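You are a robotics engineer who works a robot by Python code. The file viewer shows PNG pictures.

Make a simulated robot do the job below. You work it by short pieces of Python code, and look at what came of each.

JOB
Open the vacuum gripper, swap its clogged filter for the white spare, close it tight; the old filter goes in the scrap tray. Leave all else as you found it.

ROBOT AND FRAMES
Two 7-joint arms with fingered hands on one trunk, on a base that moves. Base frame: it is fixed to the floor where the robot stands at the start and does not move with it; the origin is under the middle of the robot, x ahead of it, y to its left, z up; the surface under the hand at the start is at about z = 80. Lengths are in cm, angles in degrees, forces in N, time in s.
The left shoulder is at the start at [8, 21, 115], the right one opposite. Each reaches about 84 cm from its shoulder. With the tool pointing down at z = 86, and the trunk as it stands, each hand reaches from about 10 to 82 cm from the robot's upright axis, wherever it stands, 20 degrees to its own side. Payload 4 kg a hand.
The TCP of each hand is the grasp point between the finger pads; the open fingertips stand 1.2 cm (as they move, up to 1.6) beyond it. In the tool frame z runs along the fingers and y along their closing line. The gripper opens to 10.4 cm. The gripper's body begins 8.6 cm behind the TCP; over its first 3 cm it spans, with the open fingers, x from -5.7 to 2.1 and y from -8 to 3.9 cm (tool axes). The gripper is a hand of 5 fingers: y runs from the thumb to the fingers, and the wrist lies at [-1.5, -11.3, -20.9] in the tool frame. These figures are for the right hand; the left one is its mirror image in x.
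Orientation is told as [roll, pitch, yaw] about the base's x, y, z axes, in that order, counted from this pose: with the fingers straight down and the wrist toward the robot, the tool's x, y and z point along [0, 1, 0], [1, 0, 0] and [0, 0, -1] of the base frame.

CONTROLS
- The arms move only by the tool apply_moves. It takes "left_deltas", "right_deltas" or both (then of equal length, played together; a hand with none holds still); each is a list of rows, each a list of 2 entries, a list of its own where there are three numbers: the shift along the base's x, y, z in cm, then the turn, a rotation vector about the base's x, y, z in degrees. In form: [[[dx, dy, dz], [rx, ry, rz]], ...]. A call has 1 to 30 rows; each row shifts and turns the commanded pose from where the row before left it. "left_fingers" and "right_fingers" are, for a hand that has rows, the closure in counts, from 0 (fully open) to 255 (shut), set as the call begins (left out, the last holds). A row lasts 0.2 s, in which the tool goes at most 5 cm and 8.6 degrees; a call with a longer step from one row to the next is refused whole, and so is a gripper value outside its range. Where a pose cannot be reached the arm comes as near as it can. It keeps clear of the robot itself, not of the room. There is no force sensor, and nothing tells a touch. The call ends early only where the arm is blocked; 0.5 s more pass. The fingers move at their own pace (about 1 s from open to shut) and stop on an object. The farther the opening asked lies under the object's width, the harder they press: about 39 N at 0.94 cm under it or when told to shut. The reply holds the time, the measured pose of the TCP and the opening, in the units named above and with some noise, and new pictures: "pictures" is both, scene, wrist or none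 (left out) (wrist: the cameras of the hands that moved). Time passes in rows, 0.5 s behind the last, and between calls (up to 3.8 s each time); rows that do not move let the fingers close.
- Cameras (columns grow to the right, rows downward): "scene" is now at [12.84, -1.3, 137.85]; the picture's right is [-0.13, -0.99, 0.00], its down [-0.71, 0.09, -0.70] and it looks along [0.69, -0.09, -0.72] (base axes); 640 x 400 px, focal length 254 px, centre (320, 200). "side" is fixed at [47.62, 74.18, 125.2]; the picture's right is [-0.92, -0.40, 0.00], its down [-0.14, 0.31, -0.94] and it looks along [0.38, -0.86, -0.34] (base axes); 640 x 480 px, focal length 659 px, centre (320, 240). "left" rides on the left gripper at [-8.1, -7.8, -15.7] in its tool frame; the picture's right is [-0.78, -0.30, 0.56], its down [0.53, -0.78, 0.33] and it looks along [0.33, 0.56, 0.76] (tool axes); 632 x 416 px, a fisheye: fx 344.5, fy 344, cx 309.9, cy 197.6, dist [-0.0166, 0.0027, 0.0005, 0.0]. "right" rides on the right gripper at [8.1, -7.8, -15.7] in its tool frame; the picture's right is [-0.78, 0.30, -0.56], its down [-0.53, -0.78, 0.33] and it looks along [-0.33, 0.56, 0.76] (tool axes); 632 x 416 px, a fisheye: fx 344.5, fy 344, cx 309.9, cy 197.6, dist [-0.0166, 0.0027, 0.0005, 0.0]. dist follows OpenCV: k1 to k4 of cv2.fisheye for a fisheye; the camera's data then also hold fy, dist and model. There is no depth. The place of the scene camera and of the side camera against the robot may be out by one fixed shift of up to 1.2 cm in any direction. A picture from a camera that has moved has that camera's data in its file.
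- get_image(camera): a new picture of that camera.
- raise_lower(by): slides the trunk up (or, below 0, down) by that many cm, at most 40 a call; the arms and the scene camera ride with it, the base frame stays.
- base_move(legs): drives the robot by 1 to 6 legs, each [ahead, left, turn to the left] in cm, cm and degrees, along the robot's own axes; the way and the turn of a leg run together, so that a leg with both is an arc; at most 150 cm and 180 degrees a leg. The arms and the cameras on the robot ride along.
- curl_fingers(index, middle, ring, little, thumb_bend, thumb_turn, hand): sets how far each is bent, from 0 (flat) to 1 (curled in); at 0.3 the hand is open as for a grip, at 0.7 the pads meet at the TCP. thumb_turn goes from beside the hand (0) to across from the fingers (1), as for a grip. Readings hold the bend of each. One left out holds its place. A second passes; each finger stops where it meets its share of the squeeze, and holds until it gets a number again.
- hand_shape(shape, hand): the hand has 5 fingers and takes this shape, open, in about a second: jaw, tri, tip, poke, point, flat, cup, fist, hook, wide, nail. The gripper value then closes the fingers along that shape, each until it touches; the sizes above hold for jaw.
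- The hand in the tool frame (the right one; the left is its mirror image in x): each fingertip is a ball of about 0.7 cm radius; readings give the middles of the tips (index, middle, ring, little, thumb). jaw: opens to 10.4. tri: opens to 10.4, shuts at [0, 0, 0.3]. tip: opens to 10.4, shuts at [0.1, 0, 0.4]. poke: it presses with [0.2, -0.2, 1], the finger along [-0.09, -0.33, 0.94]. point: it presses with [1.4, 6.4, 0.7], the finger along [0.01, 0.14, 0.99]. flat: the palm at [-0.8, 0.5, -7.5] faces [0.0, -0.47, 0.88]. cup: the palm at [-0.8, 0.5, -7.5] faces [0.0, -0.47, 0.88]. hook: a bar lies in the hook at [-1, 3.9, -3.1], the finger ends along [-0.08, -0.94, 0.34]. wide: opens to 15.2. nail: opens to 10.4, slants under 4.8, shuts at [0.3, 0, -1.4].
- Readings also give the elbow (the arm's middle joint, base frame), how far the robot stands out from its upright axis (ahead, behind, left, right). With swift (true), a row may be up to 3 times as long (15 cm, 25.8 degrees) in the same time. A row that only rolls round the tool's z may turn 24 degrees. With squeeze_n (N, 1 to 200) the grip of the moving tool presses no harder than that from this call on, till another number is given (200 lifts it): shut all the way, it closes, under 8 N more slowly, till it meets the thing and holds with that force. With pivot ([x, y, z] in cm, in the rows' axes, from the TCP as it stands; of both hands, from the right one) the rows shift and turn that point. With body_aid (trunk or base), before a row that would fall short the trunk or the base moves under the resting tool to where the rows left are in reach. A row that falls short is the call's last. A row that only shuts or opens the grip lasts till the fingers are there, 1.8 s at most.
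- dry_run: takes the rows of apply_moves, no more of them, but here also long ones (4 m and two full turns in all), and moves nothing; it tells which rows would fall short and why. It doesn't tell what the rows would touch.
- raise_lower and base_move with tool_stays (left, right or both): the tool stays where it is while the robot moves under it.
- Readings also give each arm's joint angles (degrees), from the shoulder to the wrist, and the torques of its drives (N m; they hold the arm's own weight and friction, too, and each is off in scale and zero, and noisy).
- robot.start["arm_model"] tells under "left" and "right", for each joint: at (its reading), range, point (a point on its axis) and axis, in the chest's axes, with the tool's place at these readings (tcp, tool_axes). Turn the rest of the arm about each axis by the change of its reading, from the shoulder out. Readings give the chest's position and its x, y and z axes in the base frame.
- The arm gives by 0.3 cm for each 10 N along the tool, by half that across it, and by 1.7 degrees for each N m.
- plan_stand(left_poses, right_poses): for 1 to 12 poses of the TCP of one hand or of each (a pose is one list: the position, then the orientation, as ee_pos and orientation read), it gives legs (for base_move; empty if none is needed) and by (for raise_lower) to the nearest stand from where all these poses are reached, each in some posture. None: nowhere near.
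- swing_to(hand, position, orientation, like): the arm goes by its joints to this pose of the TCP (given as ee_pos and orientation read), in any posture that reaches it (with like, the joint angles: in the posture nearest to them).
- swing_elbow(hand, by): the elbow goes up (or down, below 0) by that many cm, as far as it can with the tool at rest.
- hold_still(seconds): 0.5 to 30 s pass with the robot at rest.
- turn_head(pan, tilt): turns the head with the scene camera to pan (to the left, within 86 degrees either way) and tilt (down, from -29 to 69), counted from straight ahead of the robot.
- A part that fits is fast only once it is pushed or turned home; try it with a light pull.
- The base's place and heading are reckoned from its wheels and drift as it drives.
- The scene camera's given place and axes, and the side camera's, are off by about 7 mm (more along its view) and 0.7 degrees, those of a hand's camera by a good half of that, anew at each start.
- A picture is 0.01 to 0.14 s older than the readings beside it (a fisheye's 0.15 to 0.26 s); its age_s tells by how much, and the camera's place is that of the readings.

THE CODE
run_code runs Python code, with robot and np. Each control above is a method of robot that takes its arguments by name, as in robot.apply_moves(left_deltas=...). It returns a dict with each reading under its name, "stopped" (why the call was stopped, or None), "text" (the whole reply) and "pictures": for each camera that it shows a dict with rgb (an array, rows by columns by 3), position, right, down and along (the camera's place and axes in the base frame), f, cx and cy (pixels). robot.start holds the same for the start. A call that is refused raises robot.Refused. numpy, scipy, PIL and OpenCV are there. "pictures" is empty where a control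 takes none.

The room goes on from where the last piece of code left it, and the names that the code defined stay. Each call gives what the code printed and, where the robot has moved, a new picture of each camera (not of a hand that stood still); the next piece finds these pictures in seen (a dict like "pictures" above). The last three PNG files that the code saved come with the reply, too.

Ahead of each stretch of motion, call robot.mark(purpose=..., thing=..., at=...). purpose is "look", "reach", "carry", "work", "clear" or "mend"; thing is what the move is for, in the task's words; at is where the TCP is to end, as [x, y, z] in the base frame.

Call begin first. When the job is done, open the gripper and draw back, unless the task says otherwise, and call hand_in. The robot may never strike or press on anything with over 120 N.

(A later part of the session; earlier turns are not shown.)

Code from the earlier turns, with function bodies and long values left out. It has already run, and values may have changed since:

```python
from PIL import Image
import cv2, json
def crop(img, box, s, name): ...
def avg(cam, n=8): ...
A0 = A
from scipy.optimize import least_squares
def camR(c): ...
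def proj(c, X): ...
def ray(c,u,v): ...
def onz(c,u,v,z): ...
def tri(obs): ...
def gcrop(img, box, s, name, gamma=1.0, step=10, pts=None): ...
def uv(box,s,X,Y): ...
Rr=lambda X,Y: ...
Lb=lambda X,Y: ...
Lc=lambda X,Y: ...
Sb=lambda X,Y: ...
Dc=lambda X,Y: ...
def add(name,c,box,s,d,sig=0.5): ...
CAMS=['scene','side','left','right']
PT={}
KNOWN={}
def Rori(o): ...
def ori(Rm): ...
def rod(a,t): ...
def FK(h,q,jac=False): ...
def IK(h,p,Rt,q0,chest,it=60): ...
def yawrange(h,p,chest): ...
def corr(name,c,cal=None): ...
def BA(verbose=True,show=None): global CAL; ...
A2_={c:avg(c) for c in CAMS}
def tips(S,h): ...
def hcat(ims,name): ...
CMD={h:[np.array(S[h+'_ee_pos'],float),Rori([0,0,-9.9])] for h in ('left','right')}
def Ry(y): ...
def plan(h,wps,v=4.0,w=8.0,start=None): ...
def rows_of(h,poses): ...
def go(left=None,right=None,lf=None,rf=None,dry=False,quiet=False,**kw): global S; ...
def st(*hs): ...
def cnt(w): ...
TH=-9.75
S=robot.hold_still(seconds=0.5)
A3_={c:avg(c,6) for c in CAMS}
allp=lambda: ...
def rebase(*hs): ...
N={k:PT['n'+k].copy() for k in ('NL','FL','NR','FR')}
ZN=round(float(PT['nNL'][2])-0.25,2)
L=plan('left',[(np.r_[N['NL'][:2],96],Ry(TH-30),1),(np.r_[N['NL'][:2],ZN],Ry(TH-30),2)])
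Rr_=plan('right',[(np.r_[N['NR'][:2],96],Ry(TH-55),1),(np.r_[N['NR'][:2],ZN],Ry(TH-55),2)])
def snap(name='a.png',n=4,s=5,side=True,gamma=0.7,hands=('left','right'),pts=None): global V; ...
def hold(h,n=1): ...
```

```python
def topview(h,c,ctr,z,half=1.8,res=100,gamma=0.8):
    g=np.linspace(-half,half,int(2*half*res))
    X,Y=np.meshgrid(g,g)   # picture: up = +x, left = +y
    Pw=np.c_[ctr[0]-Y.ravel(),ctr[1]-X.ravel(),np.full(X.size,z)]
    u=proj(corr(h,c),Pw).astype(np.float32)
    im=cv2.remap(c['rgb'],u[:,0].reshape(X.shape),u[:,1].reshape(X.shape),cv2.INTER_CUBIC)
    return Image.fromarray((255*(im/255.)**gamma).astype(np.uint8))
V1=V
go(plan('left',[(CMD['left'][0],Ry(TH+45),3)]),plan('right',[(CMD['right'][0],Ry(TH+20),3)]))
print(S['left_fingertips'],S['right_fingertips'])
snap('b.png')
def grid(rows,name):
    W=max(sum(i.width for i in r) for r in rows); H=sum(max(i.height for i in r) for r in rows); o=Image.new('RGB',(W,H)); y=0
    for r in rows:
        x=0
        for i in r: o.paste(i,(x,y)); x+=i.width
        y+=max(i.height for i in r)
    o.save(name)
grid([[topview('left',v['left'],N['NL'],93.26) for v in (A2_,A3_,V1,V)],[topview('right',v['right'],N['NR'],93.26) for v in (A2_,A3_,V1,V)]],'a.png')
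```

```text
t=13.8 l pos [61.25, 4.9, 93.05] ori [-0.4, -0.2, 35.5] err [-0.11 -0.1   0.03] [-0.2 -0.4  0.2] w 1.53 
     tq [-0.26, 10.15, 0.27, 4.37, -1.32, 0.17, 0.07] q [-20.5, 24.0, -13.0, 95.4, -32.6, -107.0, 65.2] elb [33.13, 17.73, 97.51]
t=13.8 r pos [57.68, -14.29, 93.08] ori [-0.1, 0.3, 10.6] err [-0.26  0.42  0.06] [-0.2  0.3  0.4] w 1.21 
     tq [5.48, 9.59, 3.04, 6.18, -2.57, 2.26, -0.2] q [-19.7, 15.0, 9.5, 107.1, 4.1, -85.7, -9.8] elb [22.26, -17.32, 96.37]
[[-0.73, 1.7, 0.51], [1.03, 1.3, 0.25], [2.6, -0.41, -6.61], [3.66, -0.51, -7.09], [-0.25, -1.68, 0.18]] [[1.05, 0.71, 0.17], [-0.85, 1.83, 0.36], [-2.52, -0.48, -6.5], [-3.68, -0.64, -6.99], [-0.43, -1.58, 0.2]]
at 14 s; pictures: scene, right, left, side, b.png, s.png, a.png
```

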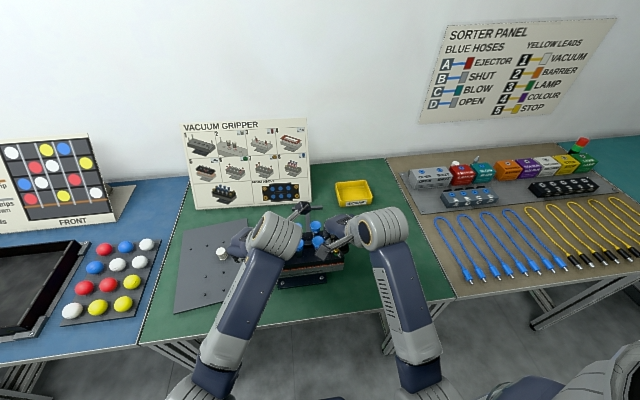

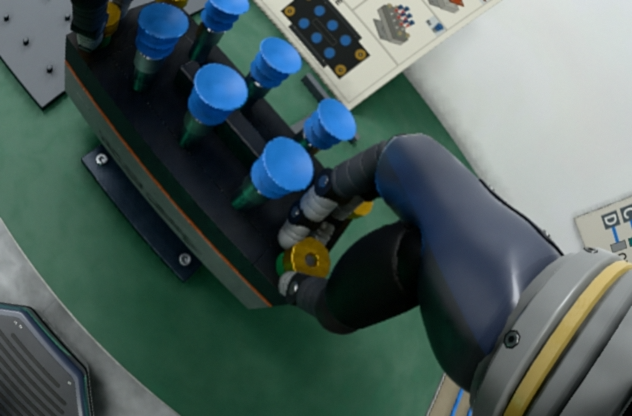

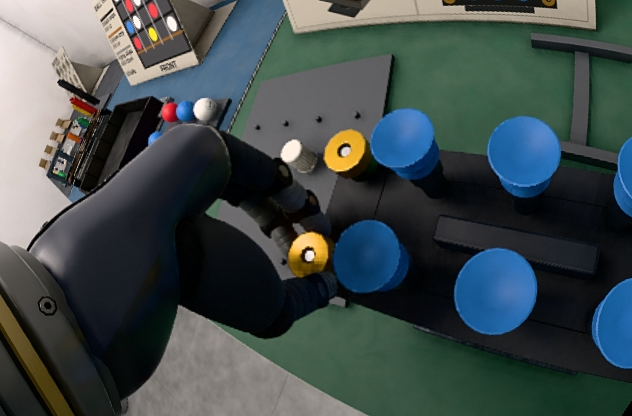

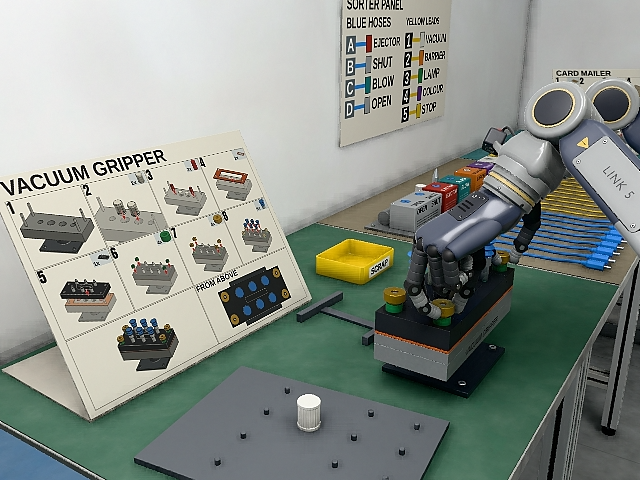

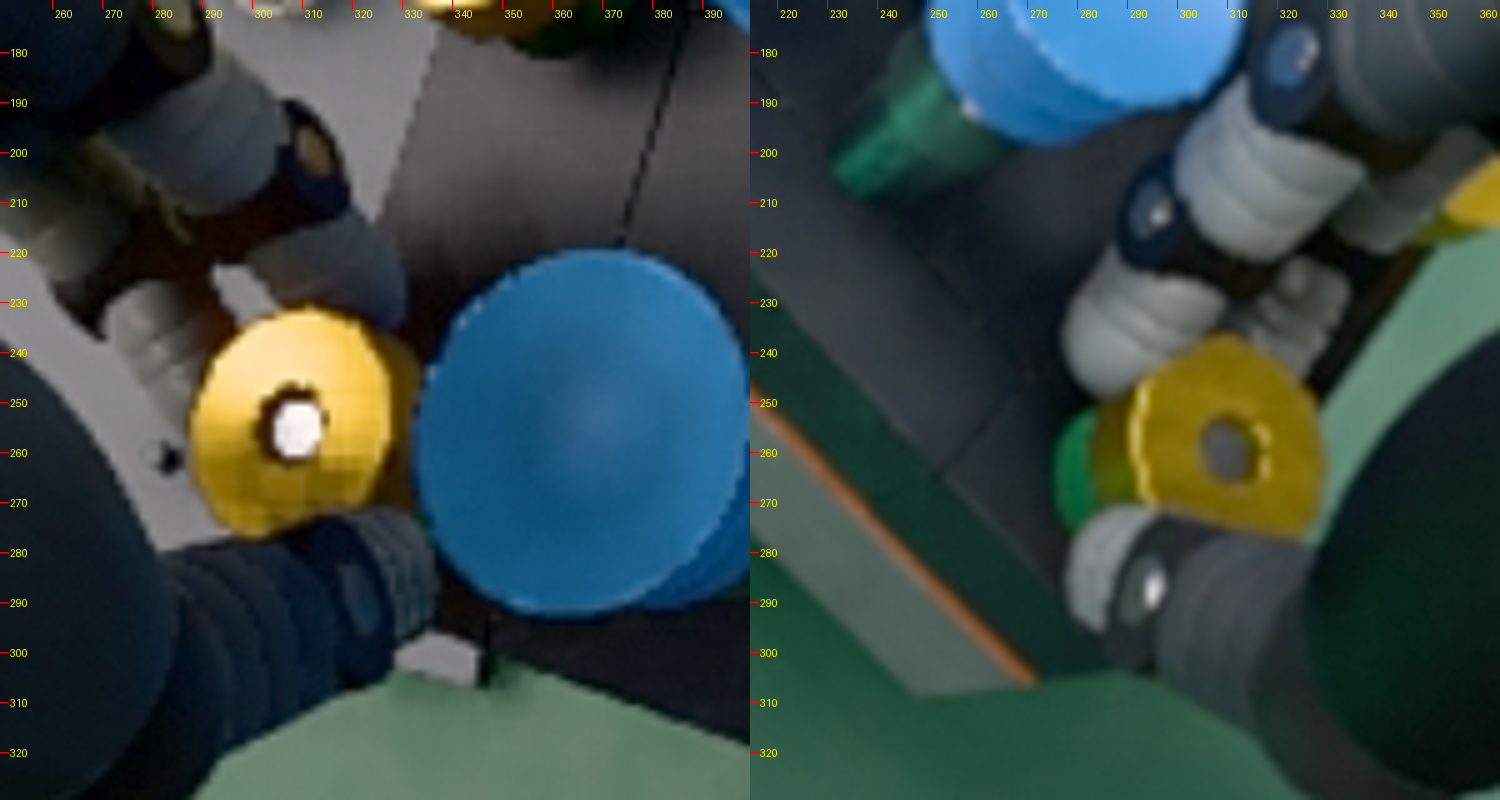

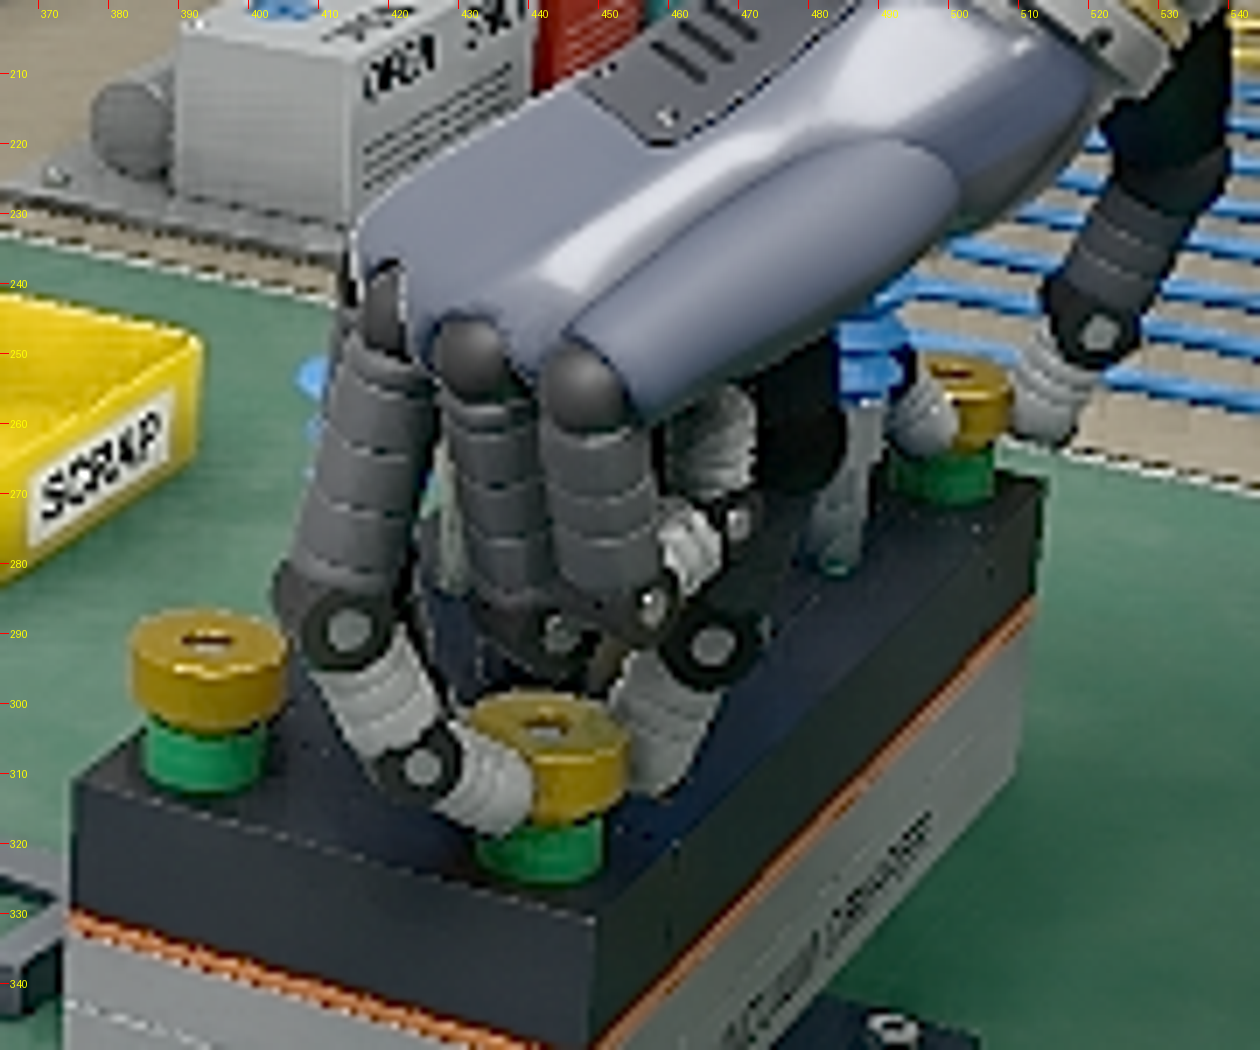

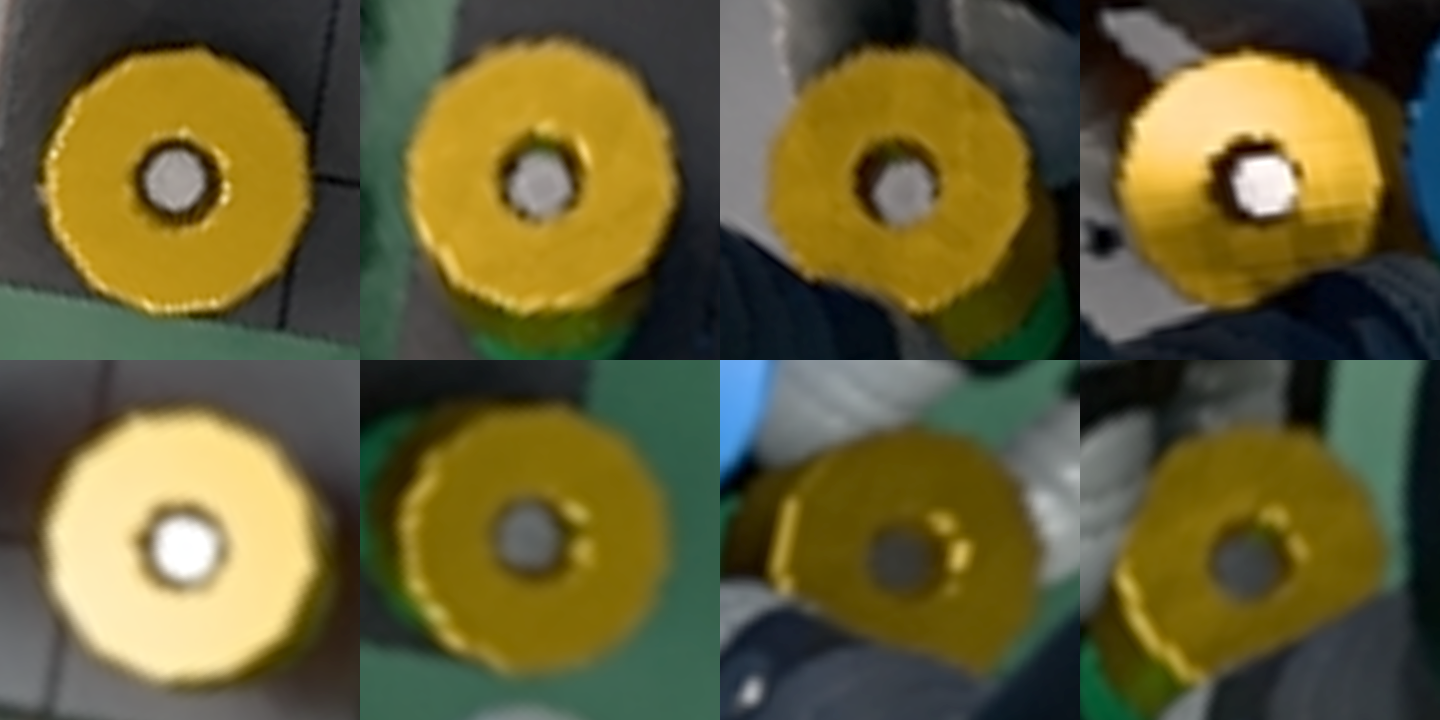

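```python
go(hold('left'),hold('right'),lf=cnt(3.4),rf=cnt(3.4))
print(S['left_fingertips'],S['right_fingertips'])
snap('b.png',n=8)
from scipy.ndimage import map_coordinates, gaussian_filter
def polyfit(h,c,ctr,z,nf=12,R=1.3,verbose=False):
    cc=corr(h,c); rgb=c['rgb'].astype(float)
    yel=(rgb[...,0]+rgb[...,1])/2-rgb[...,2]*0.7
    ctr=np.array(ctr[:2],float)
    for it in range(2):
        th=np.radians(np.arange(0,360,2.)); rr=np.arange(R-0.3,R+0.3,0.01)
        Pw=np.stack([ctr[0]+np.outer(np.cos(th),rr),ctr[1]+np.outer(np.sin(th),rr),np.full((len(th),len(rr)),z)],-1)
        u=proj(cc,Pw.reshape(-1,3)); prof=map_coordinates(yel,[u[:,1],u[:,0]],order=3).reshape(len(th),-1)
        g=-gaussian_filter(prof,(0.5,3),order=(0,1)); i=g.argmax(1); r=rr[i]; w=g.max(1); w=np.clip(w/np.median(w),0,1)
        best=None
        for ph in np.arange(0,360/nf,3.):
            def f(p):
                a=(th-np.radians(p[3]))%(2*np.pi/nf)-np.pi/nf
                return w*(p[0]*np.cos(th)+p[1]*np.sin(th)+p[2]*np.cos(np.pi/nf)/np.cos(a)-r)
            s=least_squares(f,[0,0,R,ph],loss='cauchy',f_scale=0.02)
            if best is None or s.cost<best.cost: best=s
        ctr=ctr+best.x[:2]
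    return np.round(ctr,3),round(best.x[2],3),round(best.x[3]%(360/nf),1),round(best.cost*1e3,1)
for h,k in (('left','NL'),('right','NR')):
    for v in (A0 if False else A2_,A3_,V1,V): print(h,polyfit(h,v[h],N[k],93.26))
for nf in (10,12,14,16): print(nf,polyfit('left',A2_['left'],N['NL'],93.26,nf))
grid([[topview('left',v['left'],N['NL'],93.26) for v in (A2_,A3_,V)]+[gcrop(A2_['side']['rgb'],(425,292,461,328),10,None,step=0,gamma=.7),gcrop(V['side']['rgb'],(425,292,461,328),10,None,step=0,gamma=.7)],[topview('right',v['right'],N['NR'],93.26) for v in (A2_,A3_,V)]+[gcrop(A2_['side']['rgb'],(483,242,519,278),10,None,step=0,gamma=.7),gcrop(V['side']['rgb'],(483,242,519,278),10,None,step=0,gamma=.7)]],'a.png')
```

```text
t=16.0 l pos [61.45, 5.07, 93.07] ori [-0.2, 0.1, 35.3] err [0.09 0.07 0.05] [-0.2 -0.   0.1] w 3.23 
     tq [-0.34, 8.66, -0.31, 4.18, -0.63, 0.48, 0.1] q [-20.3, 24.0, -12.9, 95.5, -32.4, -107.0, 64.7] elb [33.13, 17.73, 97.51]
t=16.0 r pos [57.98, -14.81, 93.03] ori [0.0, 0.2, 10.1] err [ 0.04 -0.1   0.01] [-0.   0.2 -0.1] w 3.47 
     tq [0.28, 6.92, -0.46, 4.85, -0.02, 0.79, 0.18] q [-19.4, 15.2, 9.8, 106.9, 3.9, -85.4, -10.0] elb [22.38, -17.27, 96.57]
[[-0.87, 2.4, 0.41], [0.84, 2.4, 0.49], [2.49, -0.74, -5.5], [3.6, -0.81, -6.22], [0.08, -2.52, 0.19]] [[0.94, 2.43, 0.4], [-0.9, 2.32, 0.37], [-2.46, -0.63, -5.58], [-3.61, -0.95, -6.24], [-0.04, -2.5, 0.28]]
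left (array([61.336,  5.024]), np.float64(1.348), np.float64(20.7), np.float64(3.7))
left (array([61.373,  4.984]), np.float64(1.372), np.float64(20.8), np.float64(10.1))
left (array([61.343,  5.016]), np.float64(1.333), np.float64(13.6), np.float64(28.2))
left (array([61.281,  5.005]), np.float64(1.304), np.float64(9.6), np.float64(14.5))
right (array([ 57.874, -14.719]), np.float64(1.365), np.float64(20.8), np.float64(9.9))
right (array([ 57.941, -14.635]), np.float64(1.37), np.float64(18.9), np.float64(8.5))
right (array([ 57.717, -14.773]), np.float64(1.377), np.float64(2.8), np.float64(55.2))
right (array([ 57.867, -14.528]), np.float64(1.371), np.float64(15.0), np.float64(25.6))
10 (array([61.337,  5.025]), np.float64(1.364), np.float64(27.0), np.float64(21.7))
12 (array([61.336,  5.024]), np.float64(1.348), np.float64(20.7), np.float64(3.7))
14 (array([61.336,  5.024]), np.float64(1.339), np.float64(3.0), np.float64(13.4))
16 (array([61.337,  5.025]), np.float64(1.334), np.float64(14.5), np.float64(11.9))
at 16 s; pictures: scene, right, left, side, b.png, s.png, a.png
```

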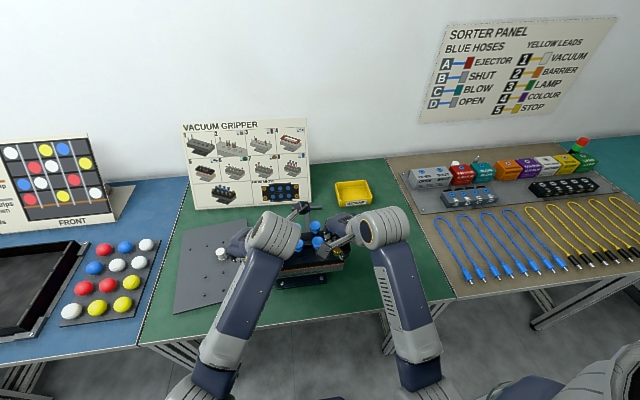

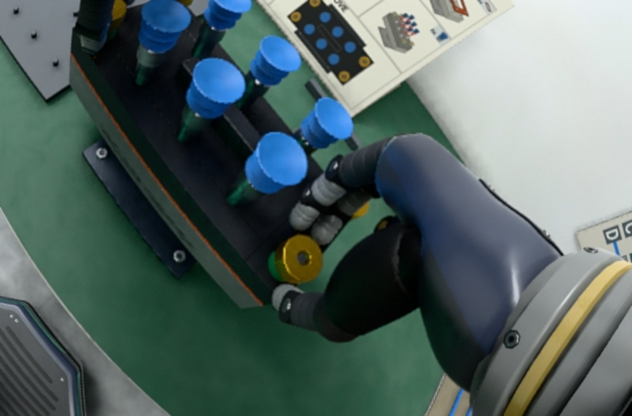

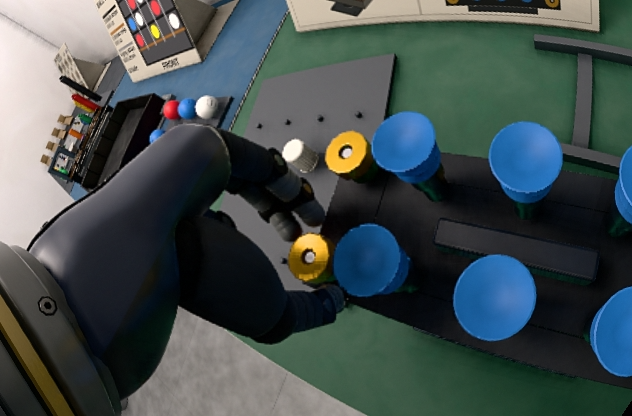

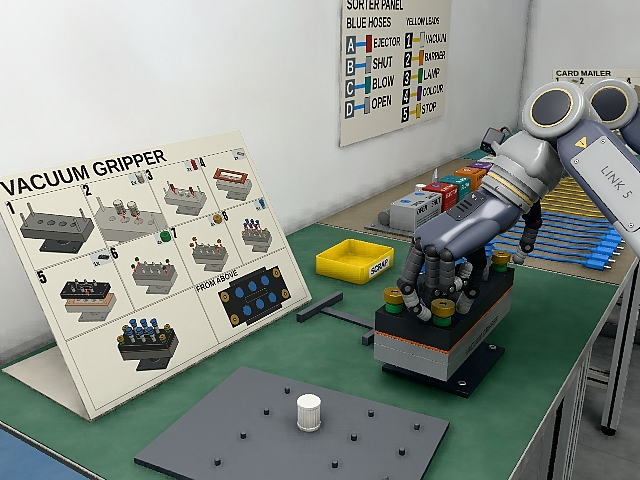

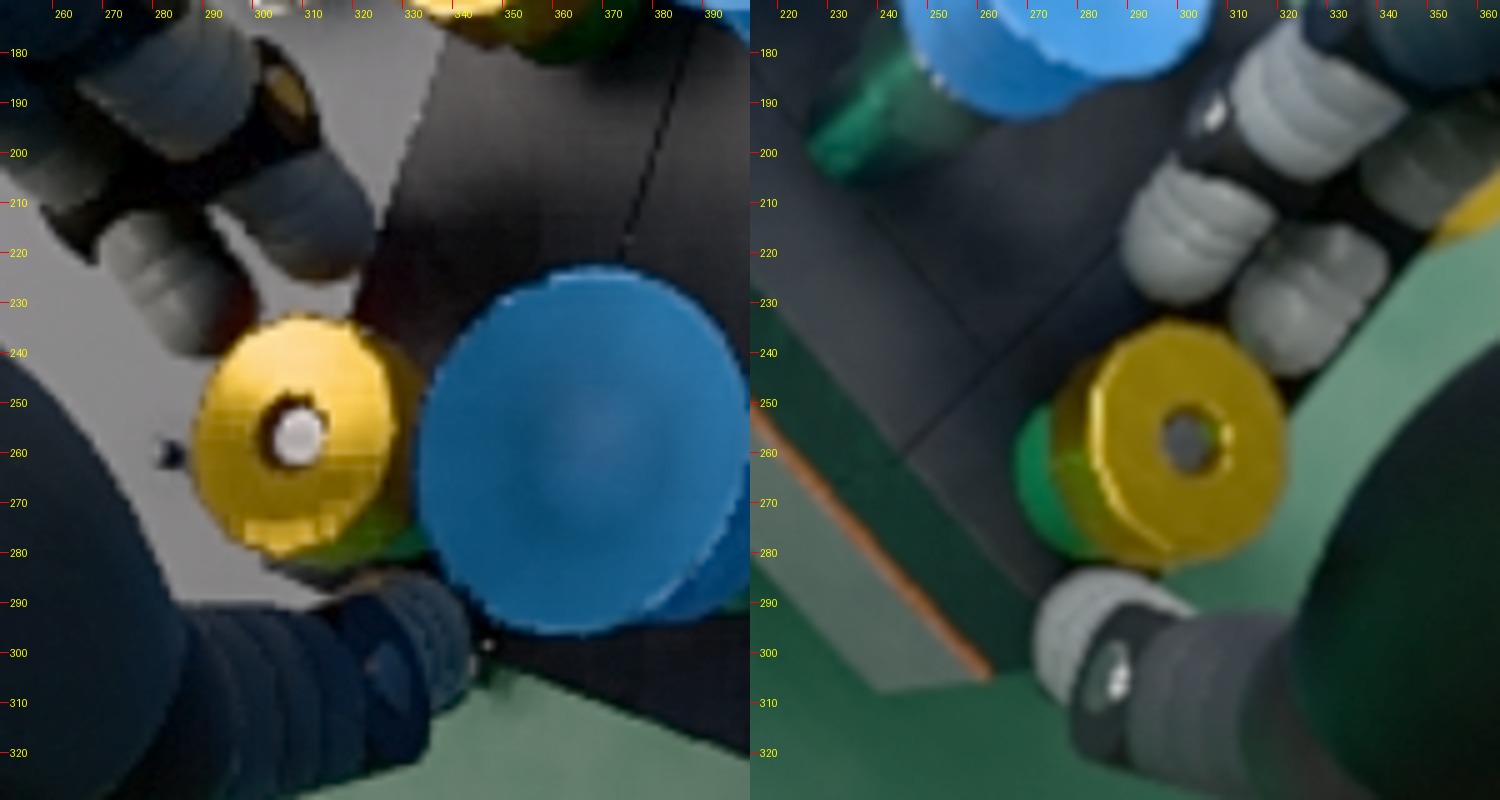

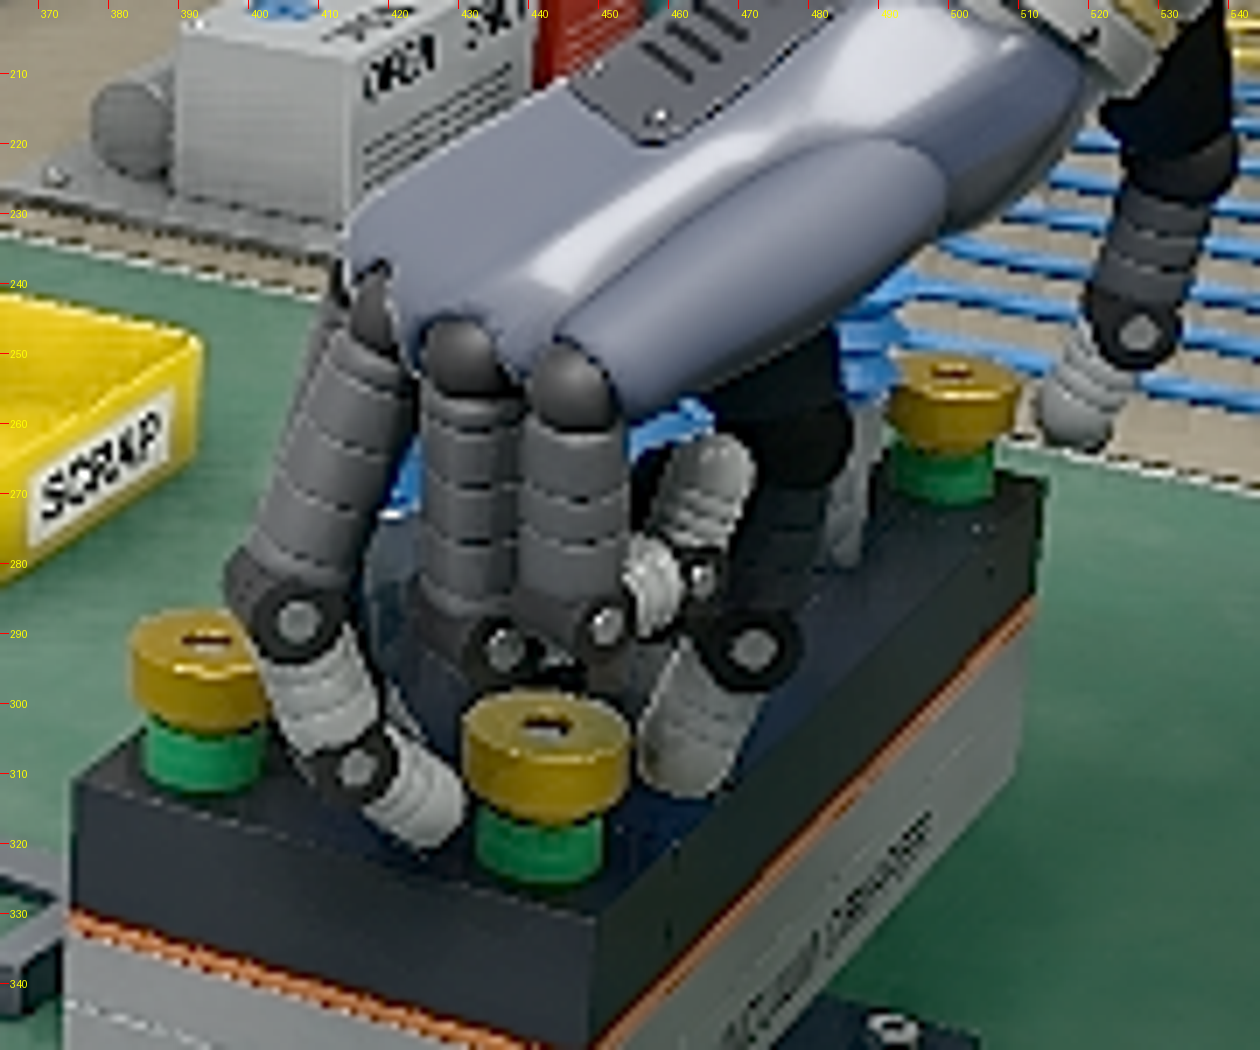

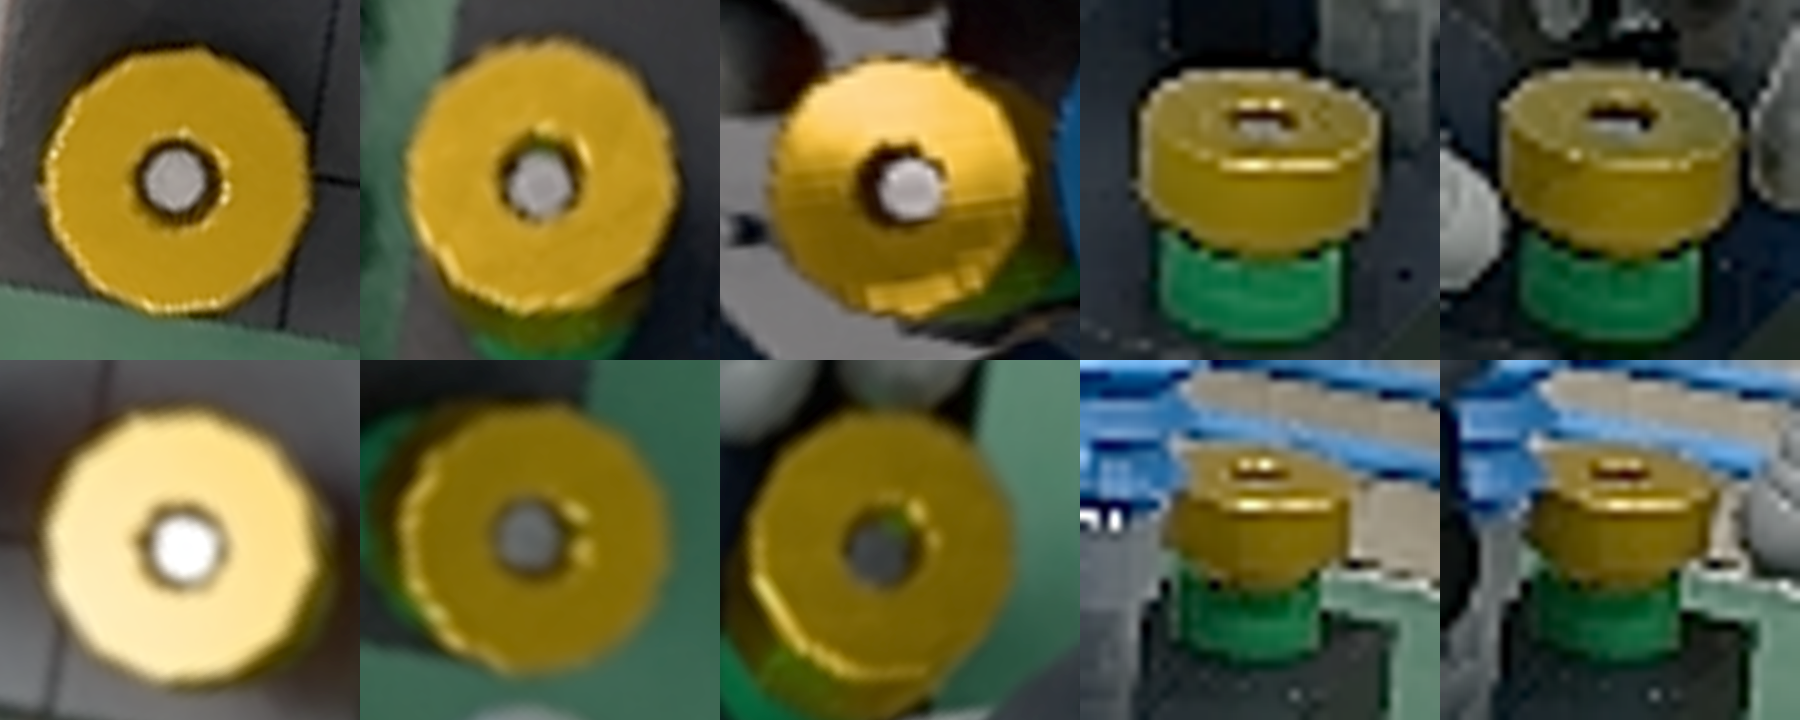

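```python
RNG={'NL':(-35,55),'FL':(-45,45),'NR':(-55,35),'FR':(-45,45)}
HK={'left':'NL','right':'NR'}
zz={'left':ZN,'right':ZN}
def at(h,z=None,yaw=None,xy=None,n=None):
    p=np.r_[N[HK[h]][:2] if xy is None else xy, zz[h] if z is None else z]
    wp=(p,CMD[h][1] if yaw is None else Ry(TH+yaw))
    return wp if n is None else wp+(n,)
def both(f,hs=('left','right')): return {h:f(h) for h in hs}
def fing(hs,v): return {('lf' if h=='left' else 'rf'):v for h in hs}
def back(hs=('left','right'),end=0,opening=3.4,first=True,quiet=True):
    go(**both(lambda h:(hold(h) if first else [])+plan(h,[at(h,yaw=RNG[HK[h]][end],n=5)]),hs),**fing(hs,cnt(opening)),quiet=quiet)
def turn(hs=('left','right'),end=1,sq=15,pull=0,quiet=False,n=5):
    def f(h):
        w=[at(h,yaw=RNG[HK[h]][end],n=n)]
        if pull: w.append(at(h,z=zz[h]+pull,yaw=RNG[HK[h]][end],n=1))
        return hold(h)+plan(h,w)
    go(**both(f,hs),**fing(hs,255),squeeze_n=sq,quiet=quiet)
    if not quiet:
        for h in hs: print('   tips',h,[S[h+'_fingertips'][i] for i in (0,1,4)])
def sidenut(v,k,s=10):
    u=proj(corr('side',v['side']),N[k])[0]; b=(int(u[0])-18,int(u[1])-14,int(u[0])+18,int(u[1])+22)
    return gcrop(v['side']['rgb'],b,s,None,step=0,gamma=.7)
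HIST={'left':[],'right':[]}
def rec(hs=('left','right'),n=4):
    global V
    V={c:avg(c,n) for c in list(hs)+['side']}
    for h in hs:
        k=HK[h]; HIST[h].append((topview(h,V[h],N[k],93.26),sidenut(V,k)))
def show(hs=('left','right'),m=4):
    grid([[x[i] for x in HIST[h][-m:]] for h in hs for i in (0,1)],'a.png')
rec()
back(first=False)
rec()
turn(pull=0.2)
rec()
show()
```

```text
t=20.1 l pos [61.25, 4.91, 93.16] ori [0.2, 0.0, 45.0] err [-0.11 -0.09 -0.06] [ 0.1  0.1 -0.2] w 1.88 
     tq [0.76, 11.63, -0.03, 5.78, -1.93, 0.48, 0.17] q [-23.0, 27.3, -11.4, 91.1, -34.8, -112.4, 73.0] elb [34.27, 16.32, 98.26]
t=20.1 r pos [57.92, -14.7, 93.1] ori [0.2, 0.1, 25.3] err [-0.02  0.01 -0.12] [0.1 0.2 0. ] w 1.85 
     tq [1.01, 9.78, 0.03, 5.76, 0.34, 1.7, 0.13] q [-13.8, 17.5, 9.5, 104.2, 15.5, -88.9, -26.9] elb [23.65, -18.06, 96.97]
   tips left [[-0.8, 1.71, 0.47], [0.95, 1.63, 0.27], [-0.03, -1.75, 0.31]]
   tips right [[0.83, 1.38, 0.43], [-0.93, 1.45, 0.34], [0.26, -1.81, 0.29]]
at 20 s; pictures: scene, right, left, side, a.png
```

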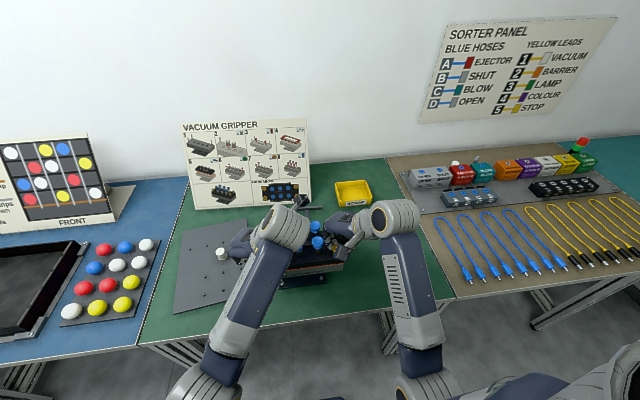

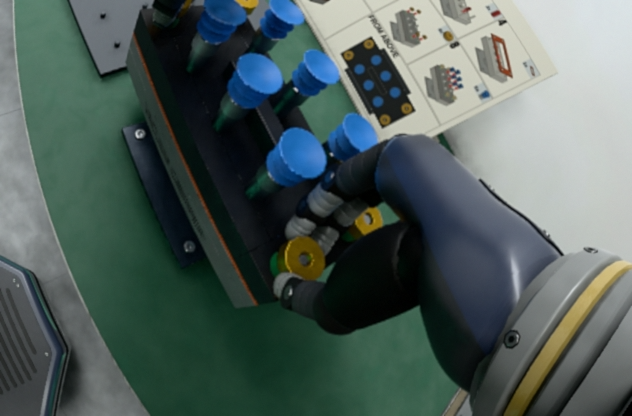

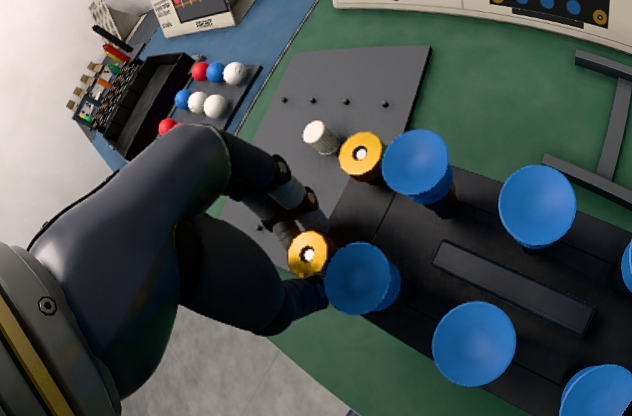

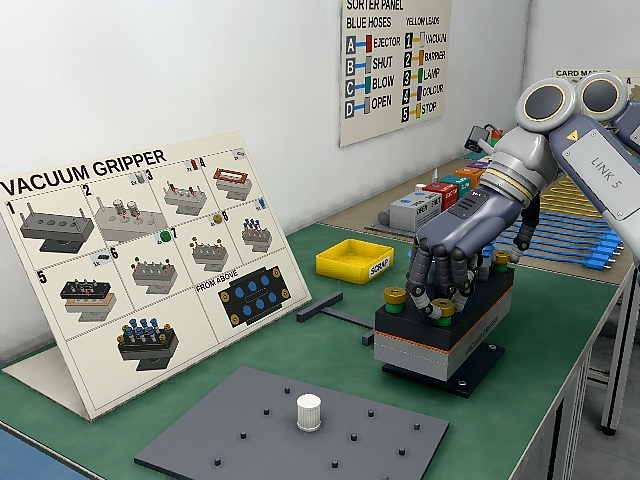

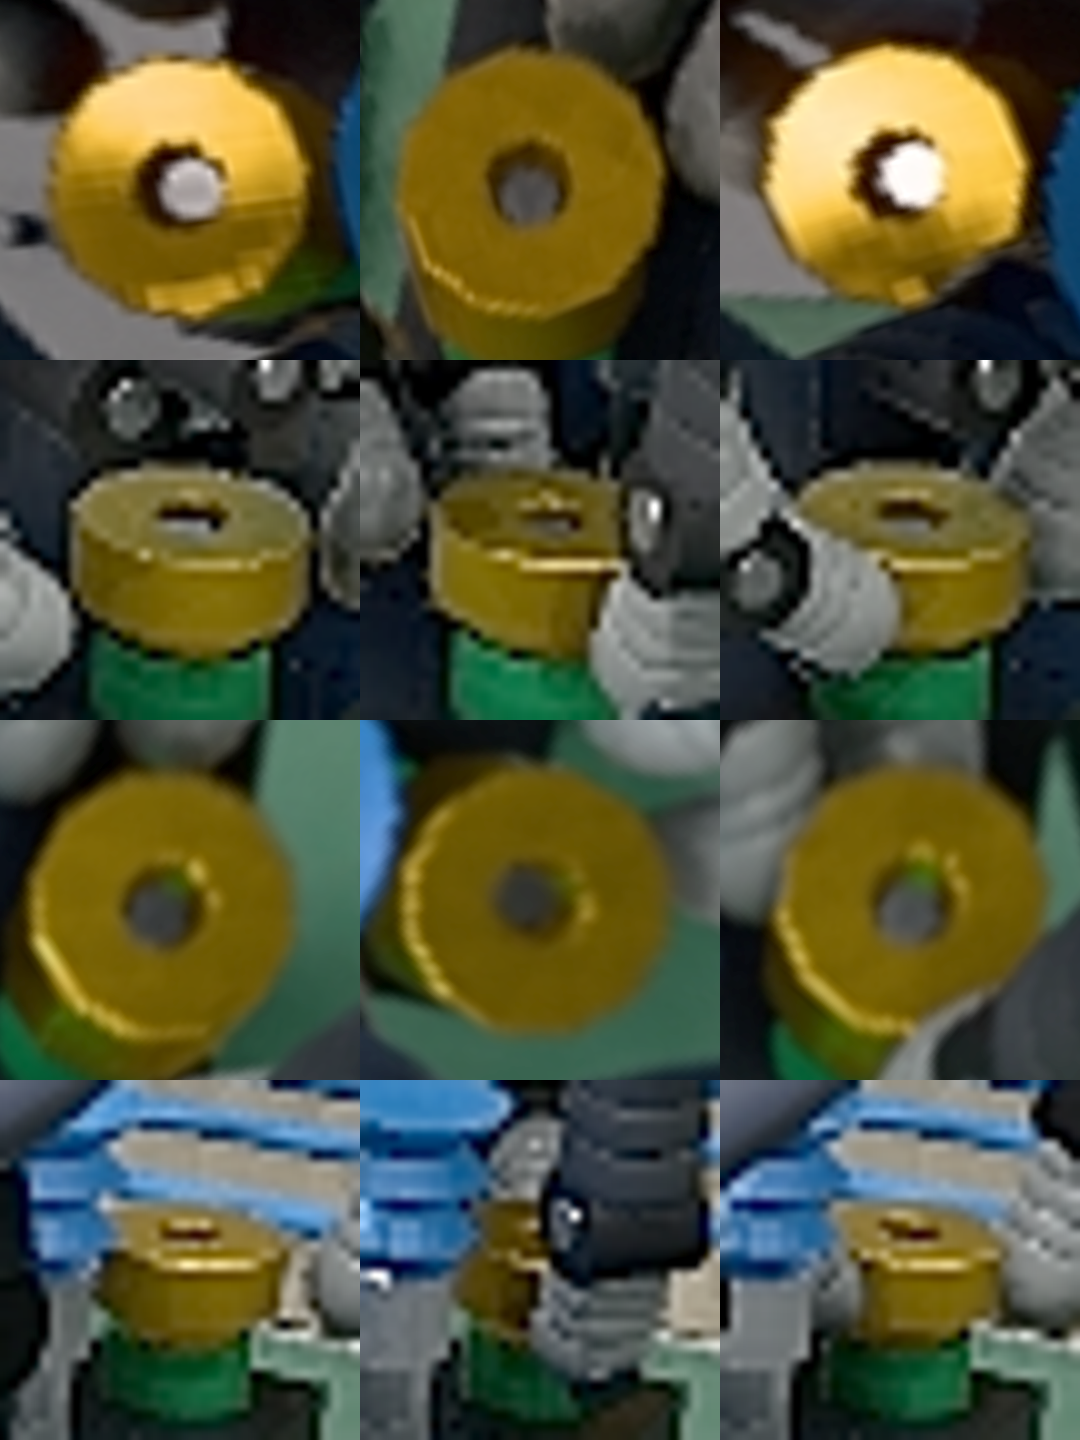

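```python
back()
turn(pull=0.25)
rec()
show()
```

```text
t=25.3 l pos [61.13, 5.01, 93.11] ori [0.1, -0.2, 45.5] err [-0.23  0.01 -0.16] [ 0.2 -0.1  0.3] w 1.73 
     tq [0.47, 11.67, -0.32, 5.16, -1.59, 1.09, 0.32] q [-23.4, 27.2, -10.9, 91.0, -35.2, -112.4, 73.1] elb [34.16, 16.31, 98.41]
t=25.3 r pos [57.85, -14.65, 93.15] ori [-0.1, 0.1, 25.5] err [-0.09  0.06 -0.12] [-0.1  0.   0.3] w 1.55 
     tq [1.51, 9.63, 0.19, 5.36, 0.34, 1.2, 0.13] q [-15.1, 17.5, 10.7, 104.4, 15.0, -89.1, -27.4] elb [23.69, -17.69, 96.78]
   tips left [[-0.9, 1.63, 0.4], [0.86, 1.34, 0.22], [0.12, -1.72, 0.38]]
   tips right [[0.86, 1.42, 0.48], [-0.92, 1.58, 0.4], [0.21, -1.77, 0.25]]
at 25 s; pictures: scene, side, a.png
```

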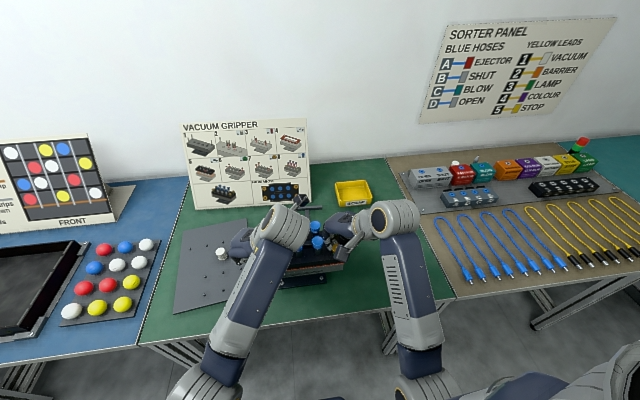

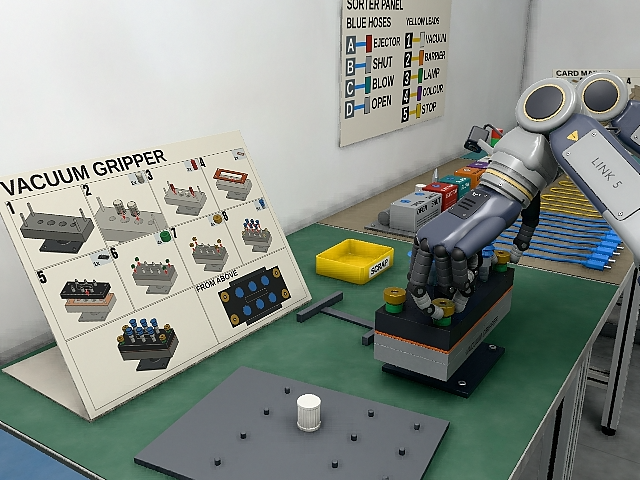

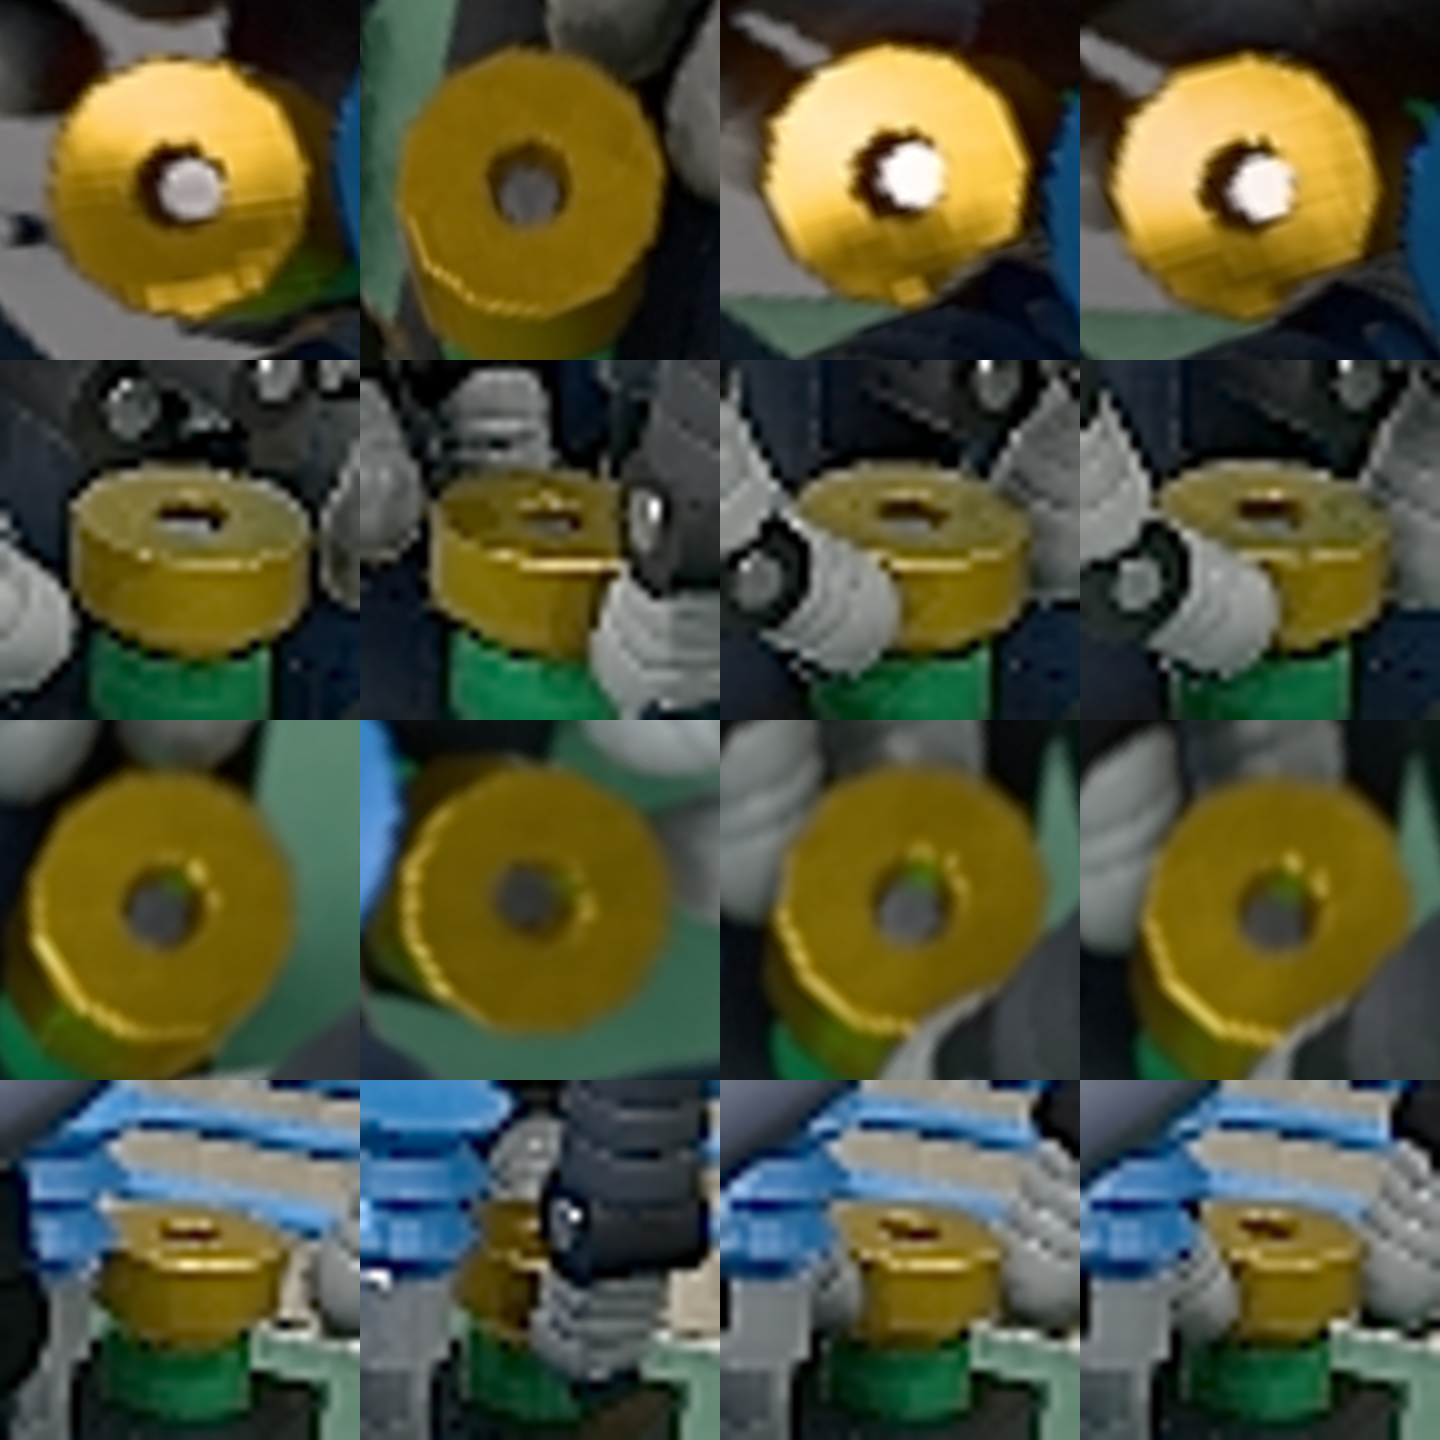

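```python
back()
turn(pull=0.3)
rec()
show()
```

```text
t=31.4 l pos [61.33, 5.11, 93.16] ori [0.4, 0.0, 45.2] err [-0.03  0.11 -0.16] [ 0.3  0.3 -0. ] w 1.48 
     tq [-0.13, 12.88, -0.53, 5.14, -1.15, 1.11, 0.23] q [-22.2, 27.5, -12.4, 91.0, -34.3, -112.8, 73.2] elb [34.62, 16.85, 98.43]
t=31.4 r pos [57.85, -14.68, 93.07] ori [0.4, 0.0, 25.3] err [-0.09  0.03 -0.25] [0.4 0.2 0. ] w 1.55 
     tq [1.18, 10.6, 0.27, 6.96, 0.18, 1.81, 0.1] q [-15.9, 17.4, 12.0, 104.4, 15.1, -89.1, -27.6] elb [23.95, -17.65, 96.78]
   tips left [[-0.86, 1.5, 0.39], [0.73, 1.41, 0.45], [0.17, -1.77, 0.22]]
   tips right [[0.77, 1.4, 0.4], [-0.96, 1.55, 0.41], [0.17, -1.82, 0.29]]
at 31 s; pictures: scene, side, a.png
```

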